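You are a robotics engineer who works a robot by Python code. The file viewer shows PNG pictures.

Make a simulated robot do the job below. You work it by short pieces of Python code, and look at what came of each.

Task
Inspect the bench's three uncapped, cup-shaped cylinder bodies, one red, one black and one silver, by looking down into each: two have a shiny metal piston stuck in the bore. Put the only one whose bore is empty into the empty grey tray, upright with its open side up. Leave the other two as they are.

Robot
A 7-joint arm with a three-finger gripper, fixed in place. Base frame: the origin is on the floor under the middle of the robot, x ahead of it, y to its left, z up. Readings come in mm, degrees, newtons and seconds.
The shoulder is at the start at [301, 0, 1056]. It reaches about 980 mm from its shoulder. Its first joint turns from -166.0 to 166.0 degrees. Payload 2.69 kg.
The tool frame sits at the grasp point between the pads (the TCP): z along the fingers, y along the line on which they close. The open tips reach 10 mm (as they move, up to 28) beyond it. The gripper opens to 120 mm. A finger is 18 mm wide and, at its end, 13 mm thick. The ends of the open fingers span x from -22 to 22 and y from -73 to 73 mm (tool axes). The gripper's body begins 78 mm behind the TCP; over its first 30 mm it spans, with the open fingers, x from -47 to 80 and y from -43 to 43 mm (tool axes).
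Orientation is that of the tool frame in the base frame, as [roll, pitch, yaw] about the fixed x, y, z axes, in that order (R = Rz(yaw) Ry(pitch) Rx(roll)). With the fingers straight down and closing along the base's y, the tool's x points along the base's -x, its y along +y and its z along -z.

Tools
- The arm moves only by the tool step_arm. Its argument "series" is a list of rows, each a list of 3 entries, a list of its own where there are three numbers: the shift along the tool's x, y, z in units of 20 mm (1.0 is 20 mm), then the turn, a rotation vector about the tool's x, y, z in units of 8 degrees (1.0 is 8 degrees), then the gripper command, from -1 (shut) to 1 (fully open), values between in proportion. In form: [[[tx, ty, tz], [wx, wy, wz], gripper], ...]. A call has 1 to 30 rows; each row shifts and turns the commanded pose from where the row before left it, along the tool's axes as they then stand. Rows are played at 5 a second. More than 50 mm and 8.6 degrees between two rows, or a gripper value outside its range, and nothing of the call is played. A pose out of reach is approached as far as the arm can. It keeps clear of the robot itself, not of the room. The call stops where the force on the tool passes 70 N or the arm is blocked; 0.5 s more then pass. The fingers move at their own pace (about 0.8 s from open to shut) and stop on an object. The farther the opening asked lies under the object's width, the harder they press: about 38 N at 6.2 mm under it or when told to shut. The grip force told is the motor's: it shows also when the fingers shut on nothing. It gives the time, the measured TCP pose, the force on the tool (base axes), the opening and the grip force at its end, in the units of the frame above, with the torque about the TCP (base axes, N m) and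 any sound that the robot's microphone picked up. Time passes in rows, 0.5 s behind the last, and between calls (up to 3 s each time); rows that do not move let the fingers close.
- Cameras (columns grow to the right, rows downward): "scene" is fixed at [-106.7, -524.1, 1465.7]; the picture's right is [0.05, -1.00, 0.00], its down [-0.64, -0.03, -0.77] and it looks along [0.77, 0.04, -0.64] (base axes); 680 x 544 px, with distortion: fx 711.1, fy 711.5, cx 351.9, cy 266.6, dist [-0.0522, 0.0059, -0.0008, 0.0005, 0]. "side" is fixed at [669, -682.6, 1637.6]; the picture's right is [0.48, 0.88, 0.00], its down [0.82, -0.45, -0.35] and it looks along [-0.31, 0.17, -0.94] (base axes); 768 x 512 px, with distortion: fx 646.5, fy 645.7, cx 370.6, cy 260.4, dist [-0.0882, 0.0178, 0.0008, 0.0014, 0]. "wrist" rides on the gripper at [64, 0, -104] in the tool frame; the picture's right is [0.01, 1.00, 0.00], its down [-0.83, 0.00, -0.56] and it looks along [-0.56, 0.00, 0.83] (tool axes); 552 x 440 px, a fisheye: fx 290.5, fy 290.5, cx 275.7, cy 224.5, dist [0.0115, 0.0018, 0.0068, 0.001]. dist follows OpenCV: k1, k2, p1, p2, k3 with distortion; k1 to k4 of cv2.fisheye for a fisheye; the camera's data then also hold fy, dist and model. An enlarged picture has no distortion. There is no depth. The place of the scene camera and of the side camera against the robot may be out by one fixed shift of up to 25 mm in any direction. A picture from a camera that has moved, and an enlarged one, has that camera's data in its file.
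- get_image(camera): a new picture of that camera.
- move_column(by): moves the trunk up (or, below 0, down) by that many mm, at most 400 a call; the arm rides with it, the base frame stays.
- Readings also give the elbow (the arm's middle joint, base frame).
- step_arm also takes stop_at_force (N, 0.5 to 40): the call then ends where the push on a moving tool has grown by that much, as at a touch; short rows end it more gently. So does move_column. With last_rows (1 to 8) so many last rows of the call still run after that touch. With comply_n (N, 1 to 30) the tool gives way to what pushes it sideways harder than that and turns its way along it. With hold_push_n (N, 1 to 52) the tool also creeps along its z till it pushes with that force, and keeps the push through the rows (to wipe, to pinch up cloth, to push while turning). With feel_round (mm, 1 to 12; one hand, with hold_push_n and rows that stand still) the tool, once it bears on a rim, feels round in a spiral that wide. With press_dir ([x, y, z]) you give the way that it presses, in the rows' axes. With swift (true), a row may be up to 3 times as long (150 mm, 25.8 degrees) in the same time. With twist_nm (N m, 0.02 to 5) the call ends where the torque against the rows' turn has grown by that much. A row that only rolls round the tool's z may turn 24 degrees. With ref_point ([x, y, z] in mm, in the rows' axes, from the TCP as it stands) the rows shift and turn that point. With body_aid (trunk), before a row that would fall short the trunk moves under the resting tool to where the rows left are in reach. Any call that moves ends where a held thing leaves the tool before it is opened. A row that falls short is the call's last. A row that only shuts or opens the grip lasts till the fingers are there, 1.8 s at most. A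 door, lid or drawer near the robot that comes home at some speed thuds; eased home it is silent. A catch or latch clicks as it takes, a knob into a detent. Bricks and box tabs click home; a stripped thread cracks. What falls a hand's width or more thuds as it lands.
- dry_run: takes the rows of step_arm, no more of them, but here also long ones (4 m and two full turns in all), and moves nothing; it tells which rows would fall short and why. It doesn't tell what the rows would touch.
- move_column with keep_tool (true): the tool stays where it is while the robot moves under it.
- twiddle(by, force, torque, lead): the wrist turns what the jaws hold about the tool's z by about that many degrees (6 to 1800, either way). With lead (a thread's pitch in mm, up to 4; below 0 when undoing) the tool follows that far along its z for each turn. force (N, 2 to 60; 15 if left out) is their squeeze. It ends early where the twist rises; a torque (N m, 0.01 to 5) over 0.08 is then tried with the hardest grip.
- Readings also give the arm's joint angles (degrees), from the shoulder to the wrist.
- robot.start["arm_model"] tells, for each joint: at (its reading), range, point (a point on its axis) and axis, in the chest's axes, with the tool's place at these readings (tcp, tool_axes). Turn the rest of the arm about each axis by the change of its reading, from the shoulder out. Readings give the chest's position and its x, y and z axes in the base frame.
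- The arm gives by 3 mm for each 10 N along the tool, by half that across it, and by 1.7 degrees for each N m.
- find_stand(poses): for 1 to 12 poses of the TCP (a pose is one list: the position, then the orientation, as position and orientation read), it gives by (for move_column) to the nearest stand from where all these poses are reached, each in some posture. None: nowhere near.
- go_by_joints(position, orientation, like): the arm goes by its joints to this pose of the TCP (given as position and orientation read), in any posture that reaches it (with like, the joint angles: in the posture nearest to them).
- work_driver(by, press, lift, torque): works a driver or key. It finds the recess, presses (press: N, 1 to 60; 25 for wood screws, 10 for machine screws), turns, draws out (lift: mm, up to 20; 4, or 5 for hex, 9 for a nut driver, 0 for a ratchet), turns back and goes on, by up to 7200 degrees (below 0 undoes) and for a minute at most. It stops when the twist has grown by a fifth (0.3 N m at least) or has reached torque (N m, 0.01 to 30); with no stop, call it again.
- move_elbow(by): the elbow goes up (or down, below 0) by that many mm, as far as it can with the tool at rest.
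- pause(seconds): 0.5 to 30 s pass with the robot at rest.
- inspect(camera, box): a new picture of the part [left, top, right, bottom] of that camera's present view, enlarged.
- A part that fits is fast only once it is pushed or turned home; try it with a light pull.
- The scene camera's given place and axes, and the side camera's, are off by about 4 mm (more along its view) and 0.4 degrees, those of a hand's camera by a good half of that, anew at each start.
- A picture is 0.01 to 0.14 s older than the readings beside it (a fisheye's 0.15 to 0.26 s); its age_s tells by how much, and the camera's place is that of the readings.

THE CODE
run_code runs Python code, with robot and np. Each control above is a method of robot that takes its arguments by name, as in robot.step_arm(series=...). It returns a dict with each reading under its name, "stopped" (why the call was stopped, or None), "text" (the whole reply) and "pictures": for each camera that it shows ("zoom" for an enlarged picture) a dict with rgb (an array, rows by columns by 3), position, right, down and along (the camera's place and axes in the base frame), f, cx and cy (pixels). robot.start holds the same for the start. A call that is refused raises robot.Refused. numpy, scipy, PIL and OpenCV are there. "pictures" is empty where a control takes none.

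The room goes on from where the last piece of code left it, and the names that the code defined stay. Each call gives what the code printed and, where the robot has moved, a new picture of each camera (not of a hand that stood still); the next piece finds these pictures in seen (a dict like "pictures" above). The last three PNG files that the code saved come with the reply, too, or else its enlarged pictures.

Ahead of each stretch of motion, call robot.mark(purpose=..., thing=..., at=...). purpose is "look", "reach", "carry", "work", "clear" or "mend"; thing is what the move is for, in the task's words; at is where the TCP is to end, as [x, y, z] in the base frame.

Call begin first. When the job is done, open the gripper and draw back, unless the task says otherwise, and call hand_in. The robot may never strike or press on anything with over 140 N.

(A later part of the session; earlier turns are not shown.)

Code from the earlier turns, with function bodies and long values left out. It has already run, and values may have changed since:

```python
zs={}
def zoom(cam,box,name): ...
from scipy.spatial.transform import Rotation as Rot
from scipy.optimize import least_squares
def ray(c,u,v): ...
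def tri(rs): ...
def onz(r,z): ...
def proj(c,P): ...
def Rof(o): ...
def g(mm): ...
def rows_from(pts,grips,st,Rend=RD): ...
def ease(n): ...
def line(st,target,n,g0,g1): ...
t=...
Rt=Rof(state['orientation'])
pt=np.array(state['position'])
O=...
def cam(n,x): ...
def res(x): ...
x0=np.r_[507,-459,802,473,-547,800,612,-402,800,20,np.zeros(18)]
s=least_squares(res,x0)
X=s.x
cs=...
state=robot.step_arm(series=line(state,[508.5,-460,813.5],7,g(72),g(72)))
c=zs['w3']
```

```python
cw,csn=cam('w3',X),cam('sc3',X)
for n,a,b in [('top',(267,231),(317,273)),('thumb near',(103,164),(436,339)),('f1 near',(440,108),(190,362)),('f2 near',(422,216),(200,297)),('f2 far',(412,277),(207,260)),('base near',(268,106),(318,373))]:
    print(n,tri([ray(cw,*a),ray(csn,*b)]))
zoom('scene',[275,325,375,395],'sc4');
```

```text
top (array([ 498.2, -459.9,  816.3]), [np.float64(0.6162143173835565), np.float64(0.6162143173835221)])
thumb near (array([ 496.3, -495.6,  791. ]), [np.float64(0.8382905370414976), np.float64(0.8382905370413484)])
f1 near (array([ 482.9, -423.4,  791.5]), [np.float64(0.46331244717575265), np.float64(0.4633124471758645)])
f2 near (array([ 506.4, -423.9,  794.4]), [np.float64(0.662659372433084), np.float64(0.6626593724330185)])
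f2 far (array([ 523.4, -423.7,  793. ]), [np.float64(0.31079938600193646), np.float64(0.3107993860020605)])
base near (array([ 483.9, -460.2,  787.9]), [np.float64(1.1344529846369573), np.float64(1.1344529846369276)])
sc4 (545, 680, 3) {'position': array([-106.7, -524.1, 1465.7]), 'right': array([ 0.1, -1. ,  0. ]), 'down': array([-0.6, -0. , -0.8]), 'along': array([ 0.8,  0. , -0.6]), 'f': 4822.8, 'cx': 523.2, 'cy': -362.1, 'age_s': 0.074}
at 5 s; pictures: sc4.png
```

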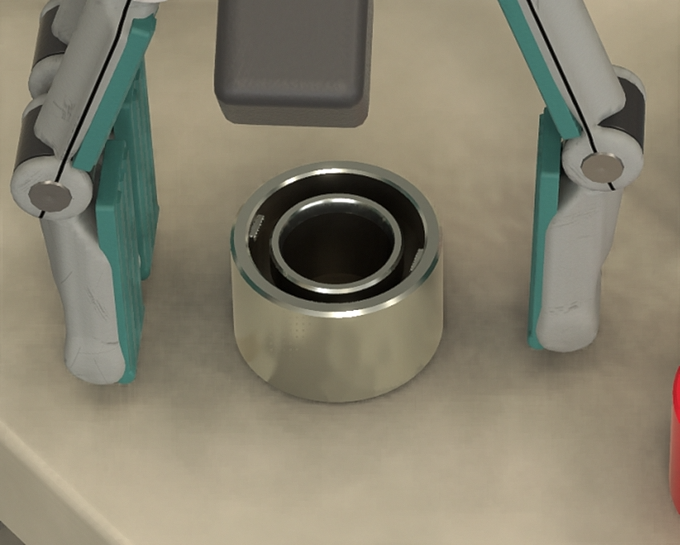

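```python
robot.mark(purpose='reach',thing='silver cylinder body',at=[506.6,-460.6,815.4])
G=g(32)
rows=[[[0,0.0125,-0.0625],[0,0,0],g(60)],[[0,0.0125,-0.0625],[0,0,0],g(48)],[[0,0,0],[0,0,0],G]]
state=robot.step_arm(series=rows)
print(state['text'])
zoom('scene',[275,325,375,395],'sc5');zoom('wrist',[160,120,400,320],'w5');
```

```text
time_s: 6.6
position: [507.5, -459.8, 814.8]
orientation: [-180.0, 0.0, -180.0]
contact_force: [-0.4, 0.6, 0.2]
moment: [0.01, 0.05, -0.02]
finger_gap: 39.0
grip_force: 36.9
joint angles: [54.1, 42.0, -15.6, 107.2, 19.1, 33.3, -81.9]
elbow: [463.1, -240.5, 1322.0]
joints allow a turn about the tool's z of: [290.0, -160.0]
trunk travel left (down, up): [-353.0, 233.0]
chest position: [302.6, -0.2, 1054.0]
chest axes: [[1.0, 0.0, -0.0009], [0.0, 1.0, 0.0008], [0.0009, -0.0008, 1.0]]
sc5 (545, 680, 3) {'position': array([-106.7, -524.1, 1465.7]), 'right': array([ 0.1, -1. ,  0. ]), 'down': array([-0.6, -0. , -0.8]), 'along': array([ 0.8,  0. , -0.6]), 'f': 4822.8, 'cx': 523.2, 'cy': -362.1, 'age_s': 0.102}
w5 (552, 552, 3) {'position': array([ 443.2, -458.9,  918.7]), 'right': array([-0.,  1.,  0.]), 'down': array([0.8, 0. , 0.6]), 'along': array([ 0.6,  0. , -0.8]), 'f': 602.7, 'cx': 264.7, 'cy': 287.1, 'age_s': 0.195}
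at 7 s; pictures: scene, wrist, side, sc5.png, w5.png
```

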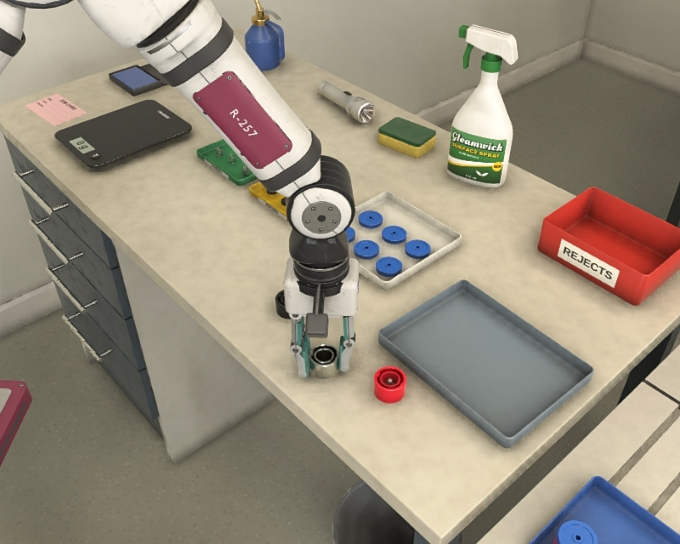

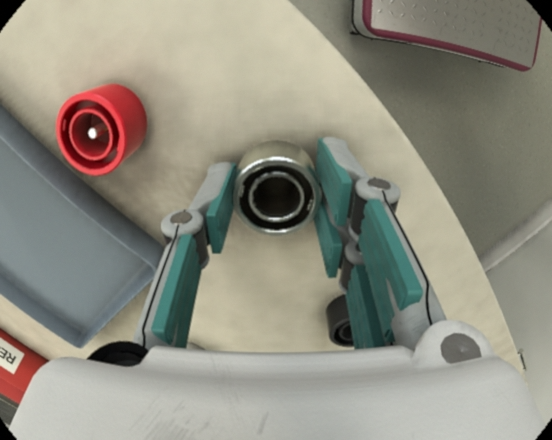

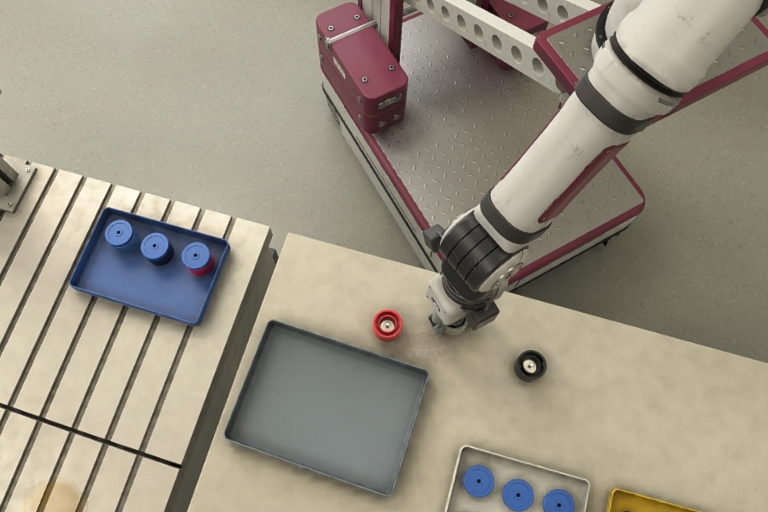

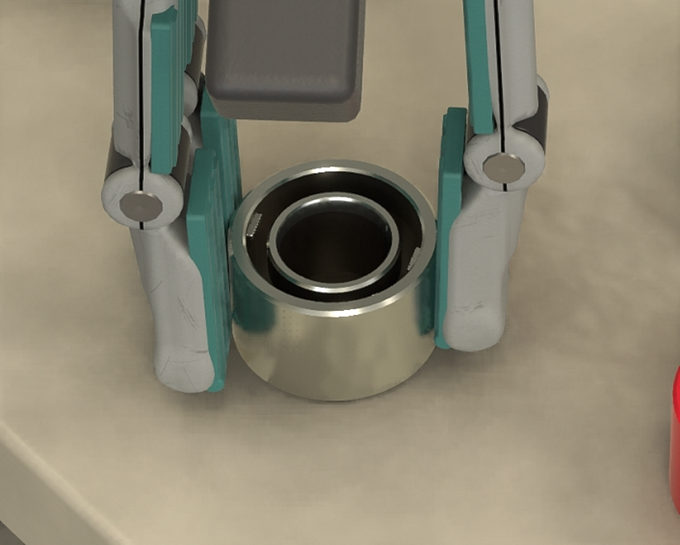

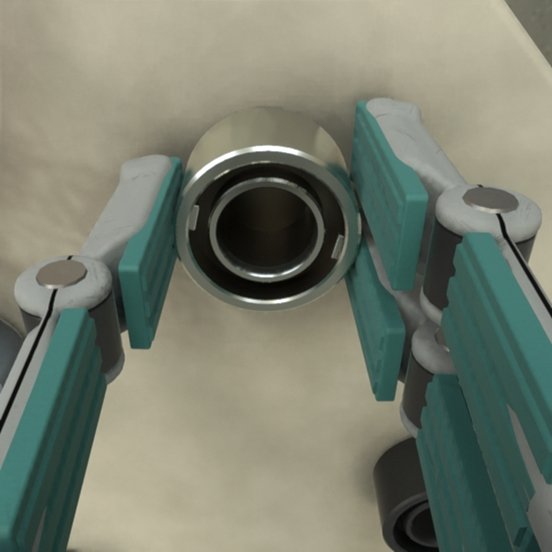

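```python
p0=np.array(state['position']);p3=np.array([528,-650,827.])
ctrl=np.array([p0,[p0[0],p0[1],865],[p0[0],p0[1],900],[p3[0],p3[1],900],[p3[0],p3[1],868],p3])
from math import comb
def bez(C,s):
    n=len(C)-1;return sum(comb(n,i)*s**i*(1-s)**(n-i)*C[i] for i in range(n+1))
ss=np.linspace(0,1,400);B=np.array([bez(ctrl,a) for a in ss]);L=np.r_[0,np.cumsum(np.linalg.norm(np.diff(B,axis=0),axis=1))]
pts=[np.array([np.interp(a*L[-1],L,B[:,k]) for k in range(3)]) for a in ease(16)]
print(np.array(pts))
rows=rows_from(pts,[G]*16,state)
d=robot.dry_run(series=rows+[[[0,0,0.75],[0,0,0],G]]);print(d['text'])
if 'every row is in reach' in d['text']:
    robot.mark(purpose='carry',thing='silver cylinder body',at=[528,-650,817])
    state=robot.step_arm(series=rows);print(state['text'])
    zoom('scene',[400,290,560,420],'sc6');zoom('wrist',[160,120,400,320],'w6')
```

```text
[[ 507.5 -459.8  817.8]
 [ 507.5 -460.   826.2]
 [ 507.7 -461.6  839.1]
 [ 508.4 -468.4  854.4]
 [ 510.  -483.   867.8]
 [ 512.2 -503.2  876.8]
 [ 514.7 -526.3  882.2]
 [ 517.3 -550.7  884.5]
 [ 519.9 -575.2  884. ]
 [ 522.5 -598.7  880.9]
 [ 524.8 -620.   874.6]
 [ 526.6 -637.   864.5]
 [ 527.7 -646.9  851. ]
 [ 528.  -649.7  838.3]
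 [ 528.  -650.   830. ]
 [ 528.  -650.   827. ]]
every row is in reach
time_s: 10.2
position: [529.6, -649.7, 827.3]
orientation: [-180.0, 0.0, -180.0]
contact_force: [-0.5, -0.1, -0.5]
moment: [-0.03, 0.02, 0.0]
finger_gap: 39.0
grip_force: 36.8
joint angles: [63.2, 63.5, -16.9, 56.9, 17.2, 61.7, -79.3]
elbow: [454.7, -333.9, 1197.0]
joints allow a turn about the tool's z of: [270.0, -120.0]
trunk travel left (down, up): [-353.0, 233.0]
chest position: [302.8, -0.6, 1053.5]
chest axes: [[1.0, 0.0, -0.0009], [0.0, 1.0, 0.0011], [0.0009, -0.0011, 1.0]]
sc6 (545, 680, 3) {'position': array([-106.7, -524.1, 1465.7]), 'right': array([ 0.1, -1. ,  0. ]), 'down': array([-0.6, -0. , -0.8]), 'along': array([ 0.8,  0. , -0.6]), 'f': 2957.0, 'cx': -195.6, 'cy': -97.2, 'age_s': 0.087}
w6 (552, 552, 3) {'position': array([ 465.7, -650.2,  931. ]), 'right': array([-0.,  1., -0.]), 'down': array([0.8, 0. , 0.6]), 'along': array([ 0.6,  0. , -0.8]), 'f': 602.7, 'cx': 264.7, 'cy': 287.1, 'age_s': 0.213}
at 10 s; pictures: scene, wrist, side, sc6.png, w6.png
```

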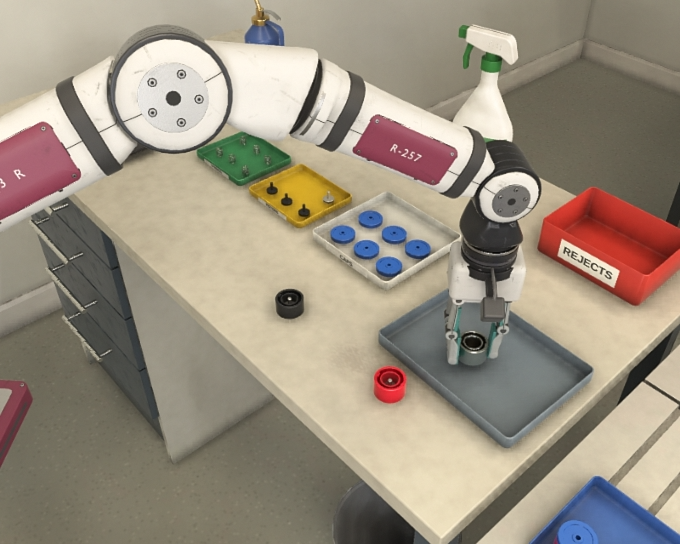

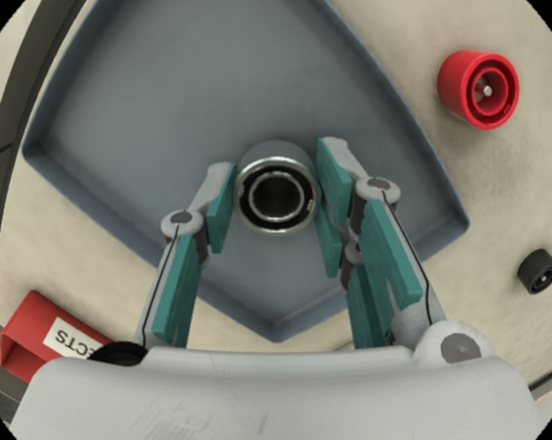

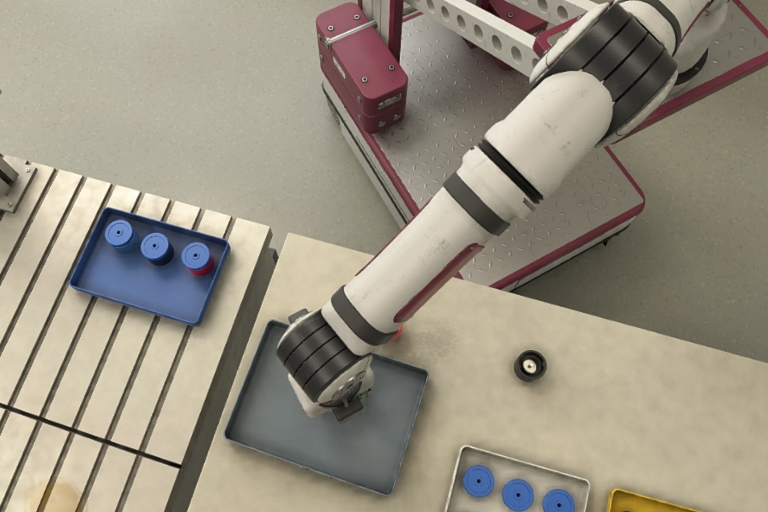

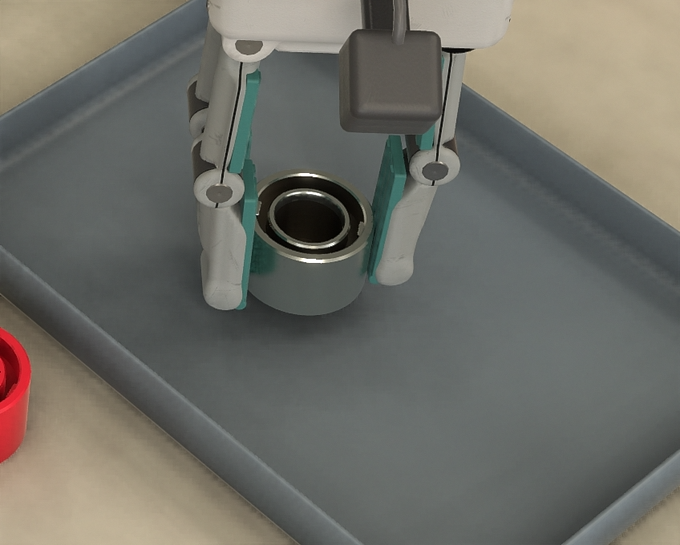

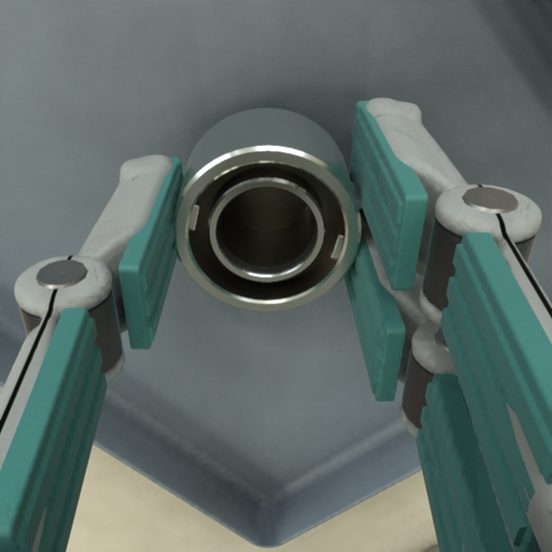

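```python
robot.mark(purpose='carry',thing='silver cylinder body',at=[529,-650,816])
state=robot.step_arm(series=[[[0,0,0.1],[0,0,0],G]]*3+[[[0,0,0.06],[0,0,0],G]]*8,stop_at_force=3)
print(state['text'])
```

```text
time_s: 12.3
position: [528.3, -651.0, 819.0]
orientation: [-180.0, 0.0, -180.0]
contact_force: [0.5, -0.2, 0.2]
moment: [0.03, 0.01, -0.04]
finger_gap: 39.0
grip_force: 36.9
joint angles: [63.3, 64.2, -16.7, 56.9, 17.2, 61.0, -79.3]
elbow: [456.0, -335.8, 1193.0]
joints allow a turn about the tool's z of: [270.0, -120.0]
trunk travel left (down, up): [-353.0, 233.0]
chest position: [302.8, -0.6, 1053.5]
chest axes: [[1.0, 0.0, -0.0009], [0.0, 1.0, 0.0011], [0.0009, -0.0011, 1.0]]
stopped in row 8: the force on the tool changed by as much as was asked; the commanded pose now lies on the row's line, as far along as the tool got
at 12 s; pictures: scene, wrist, side
```

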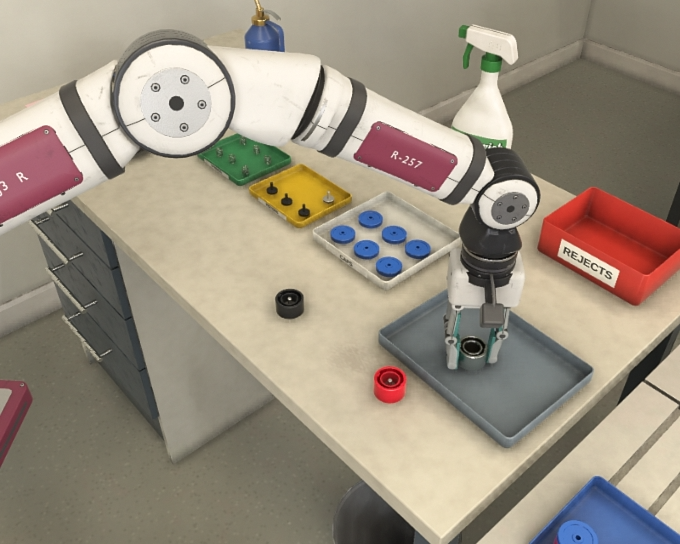

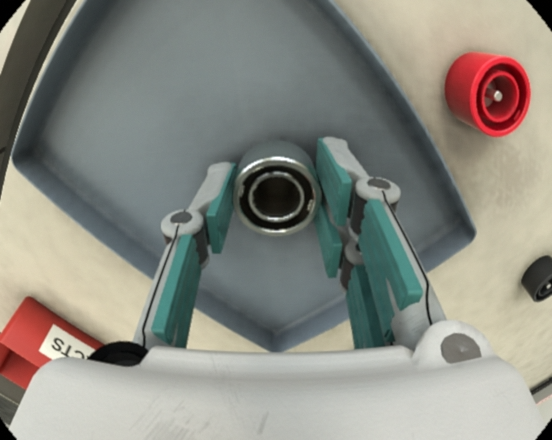

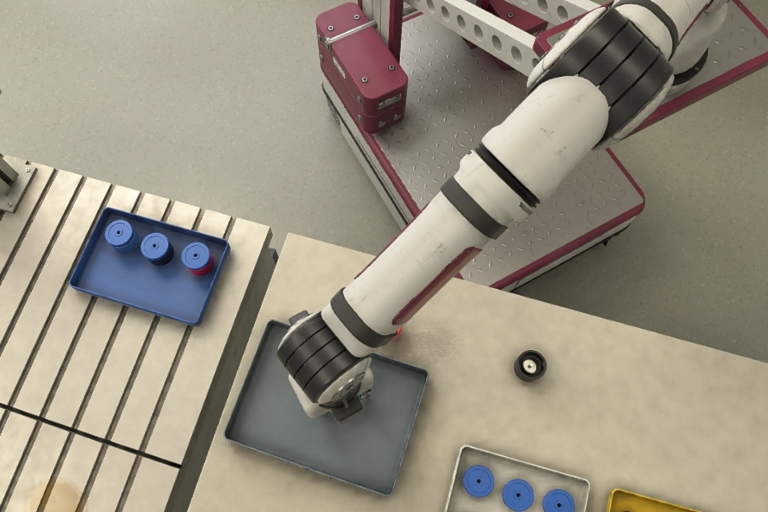

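```python
p0=np.array(state['position']);p3=np.array([505,-590,980.])
ctrl=np.array([p0,p0+[0,0,70],p0+[0,0,120],p3])
pts=[p0,p0]+[bez(ctrl,a) for a in ease(9)]
grips=[g(56),g(72)]+[g(72)]*3+list(np.linspace(g(72),1,7)[1:])
rows=rows_from(pts,grips,state,Rend=Rof(state['orientation']))
for r in rows: r[1]=[0,0,0]
d=robot.dry_run(series=rows);print(d['text'])
if 'every row is in reach' in d['text']:
    robot.mark(purpose='clear',thing='silver cylinder body',at=p3.tolist())
    state=robot.step_arm(series=rows);print(state['text'])
    zoom('scene',[260,250,610,460],'sc7');zoom('side',[205,280,565,510],'side7');zoom('wrist',[100,60,330,240],'w7')
```

```text
every row is in reach
time_s: 15.4
position: [506.9, -589.4, 979.4]
orientation: [-179.7, -0.1, -179.7]
contact_force: [-0.1, 0.7, -0.5]
moment: [-0.03, 0.0, -0.01]
finger_gap: 119.8
grip_force: 0.0
joint angles: [60.5, 42.6, -18.2, 72.6, 13.3, 66.6, -79.8]
elbow: [433.1, -260.5, 1321.8]
joints allow a turn about the tool's z of: [280.0, -130.0]
trunk travel left (down, up): [-353.0, 233.0]
chest position: [302.8, -0.4, 1053.5]
chest axes: [[1.0, 0.0, -0.0009], [0.0, 1.0, 0.001], [0.0009, -0.001, 1.0]]
sc7 (545, 680, 3) {'position': array([-106.7, -524.1, 1465.7]), 'right': array([ 0.1, -1. ,  0. ]), 'down': array([-0.6, -0. , -0.8]), 'along': array([ 0.8,  0. , -0.6]), 'f': 1368.7, 'cx': 177.8, 'cy': 100.4, 'age_s': 0.088}
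side7 (512, 768, 3) {'position': array([ 669. , -682.6, 1637.6]), 'right': array([0.5, 0.9, 0. ]), 'down': array([ 0.8, -0.4, -0.4]), 'along': array([-0.3,  0.2, -0.9]), 'f': 1352.8, 'cx': 353.6, 'cy': -31.1, 'age_s': 0.061}
w7 (552, 552, 3) {'position': array([ 442.1, -590.2, 1082. ]), 'right': array([-0.,  1., -0.]), 'down': array([0.8, 0. , 0.6]), 'along': array([ 0.6,  0. , -0.8]), 'f': 555.8, 'cx': 434.3, 'cy': 462.3, 'age_s': 0.215}
at 15 s; pictures: scene, wrist, side, sc7.png, side7.png, w7.png
```

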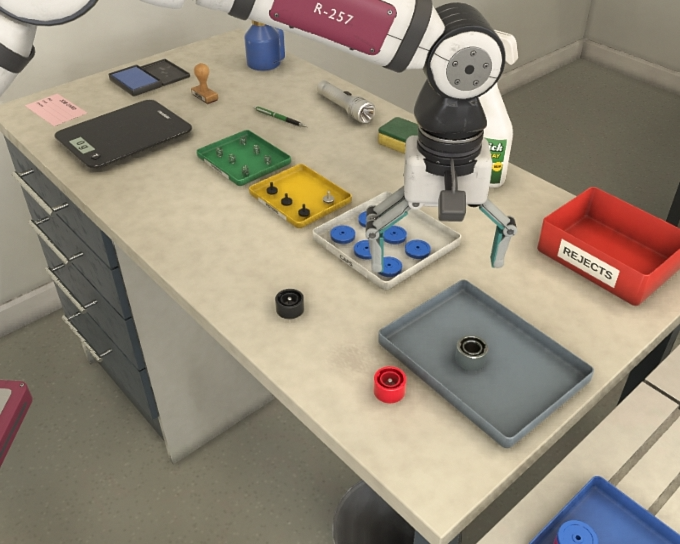

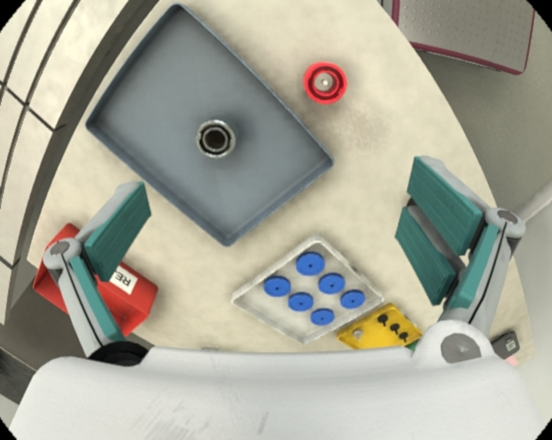

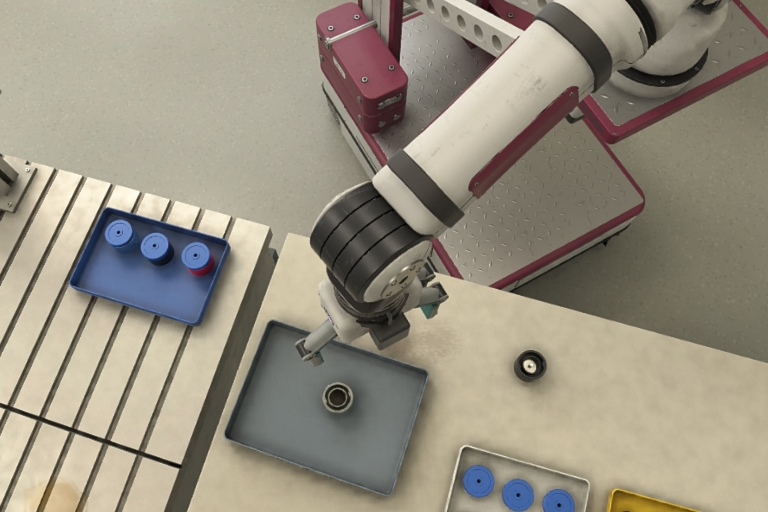

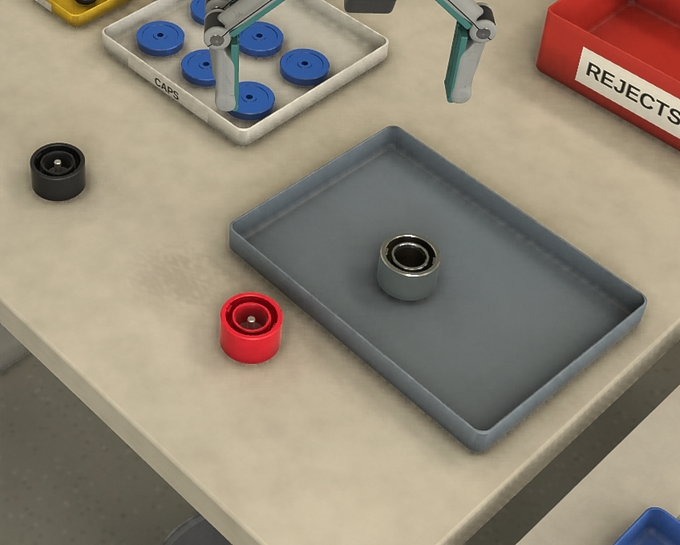

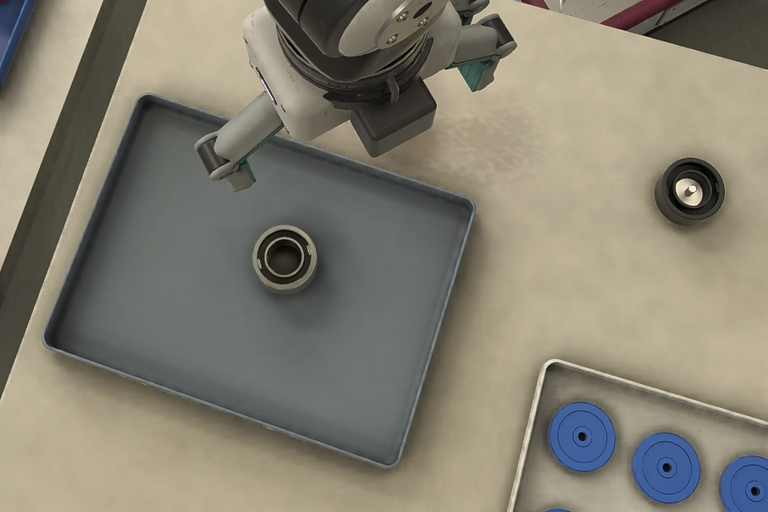

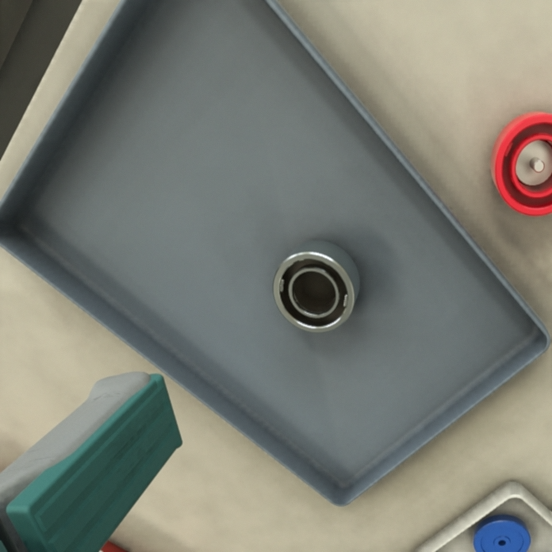

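Request:
hand_in()

```text
Handed in.
```

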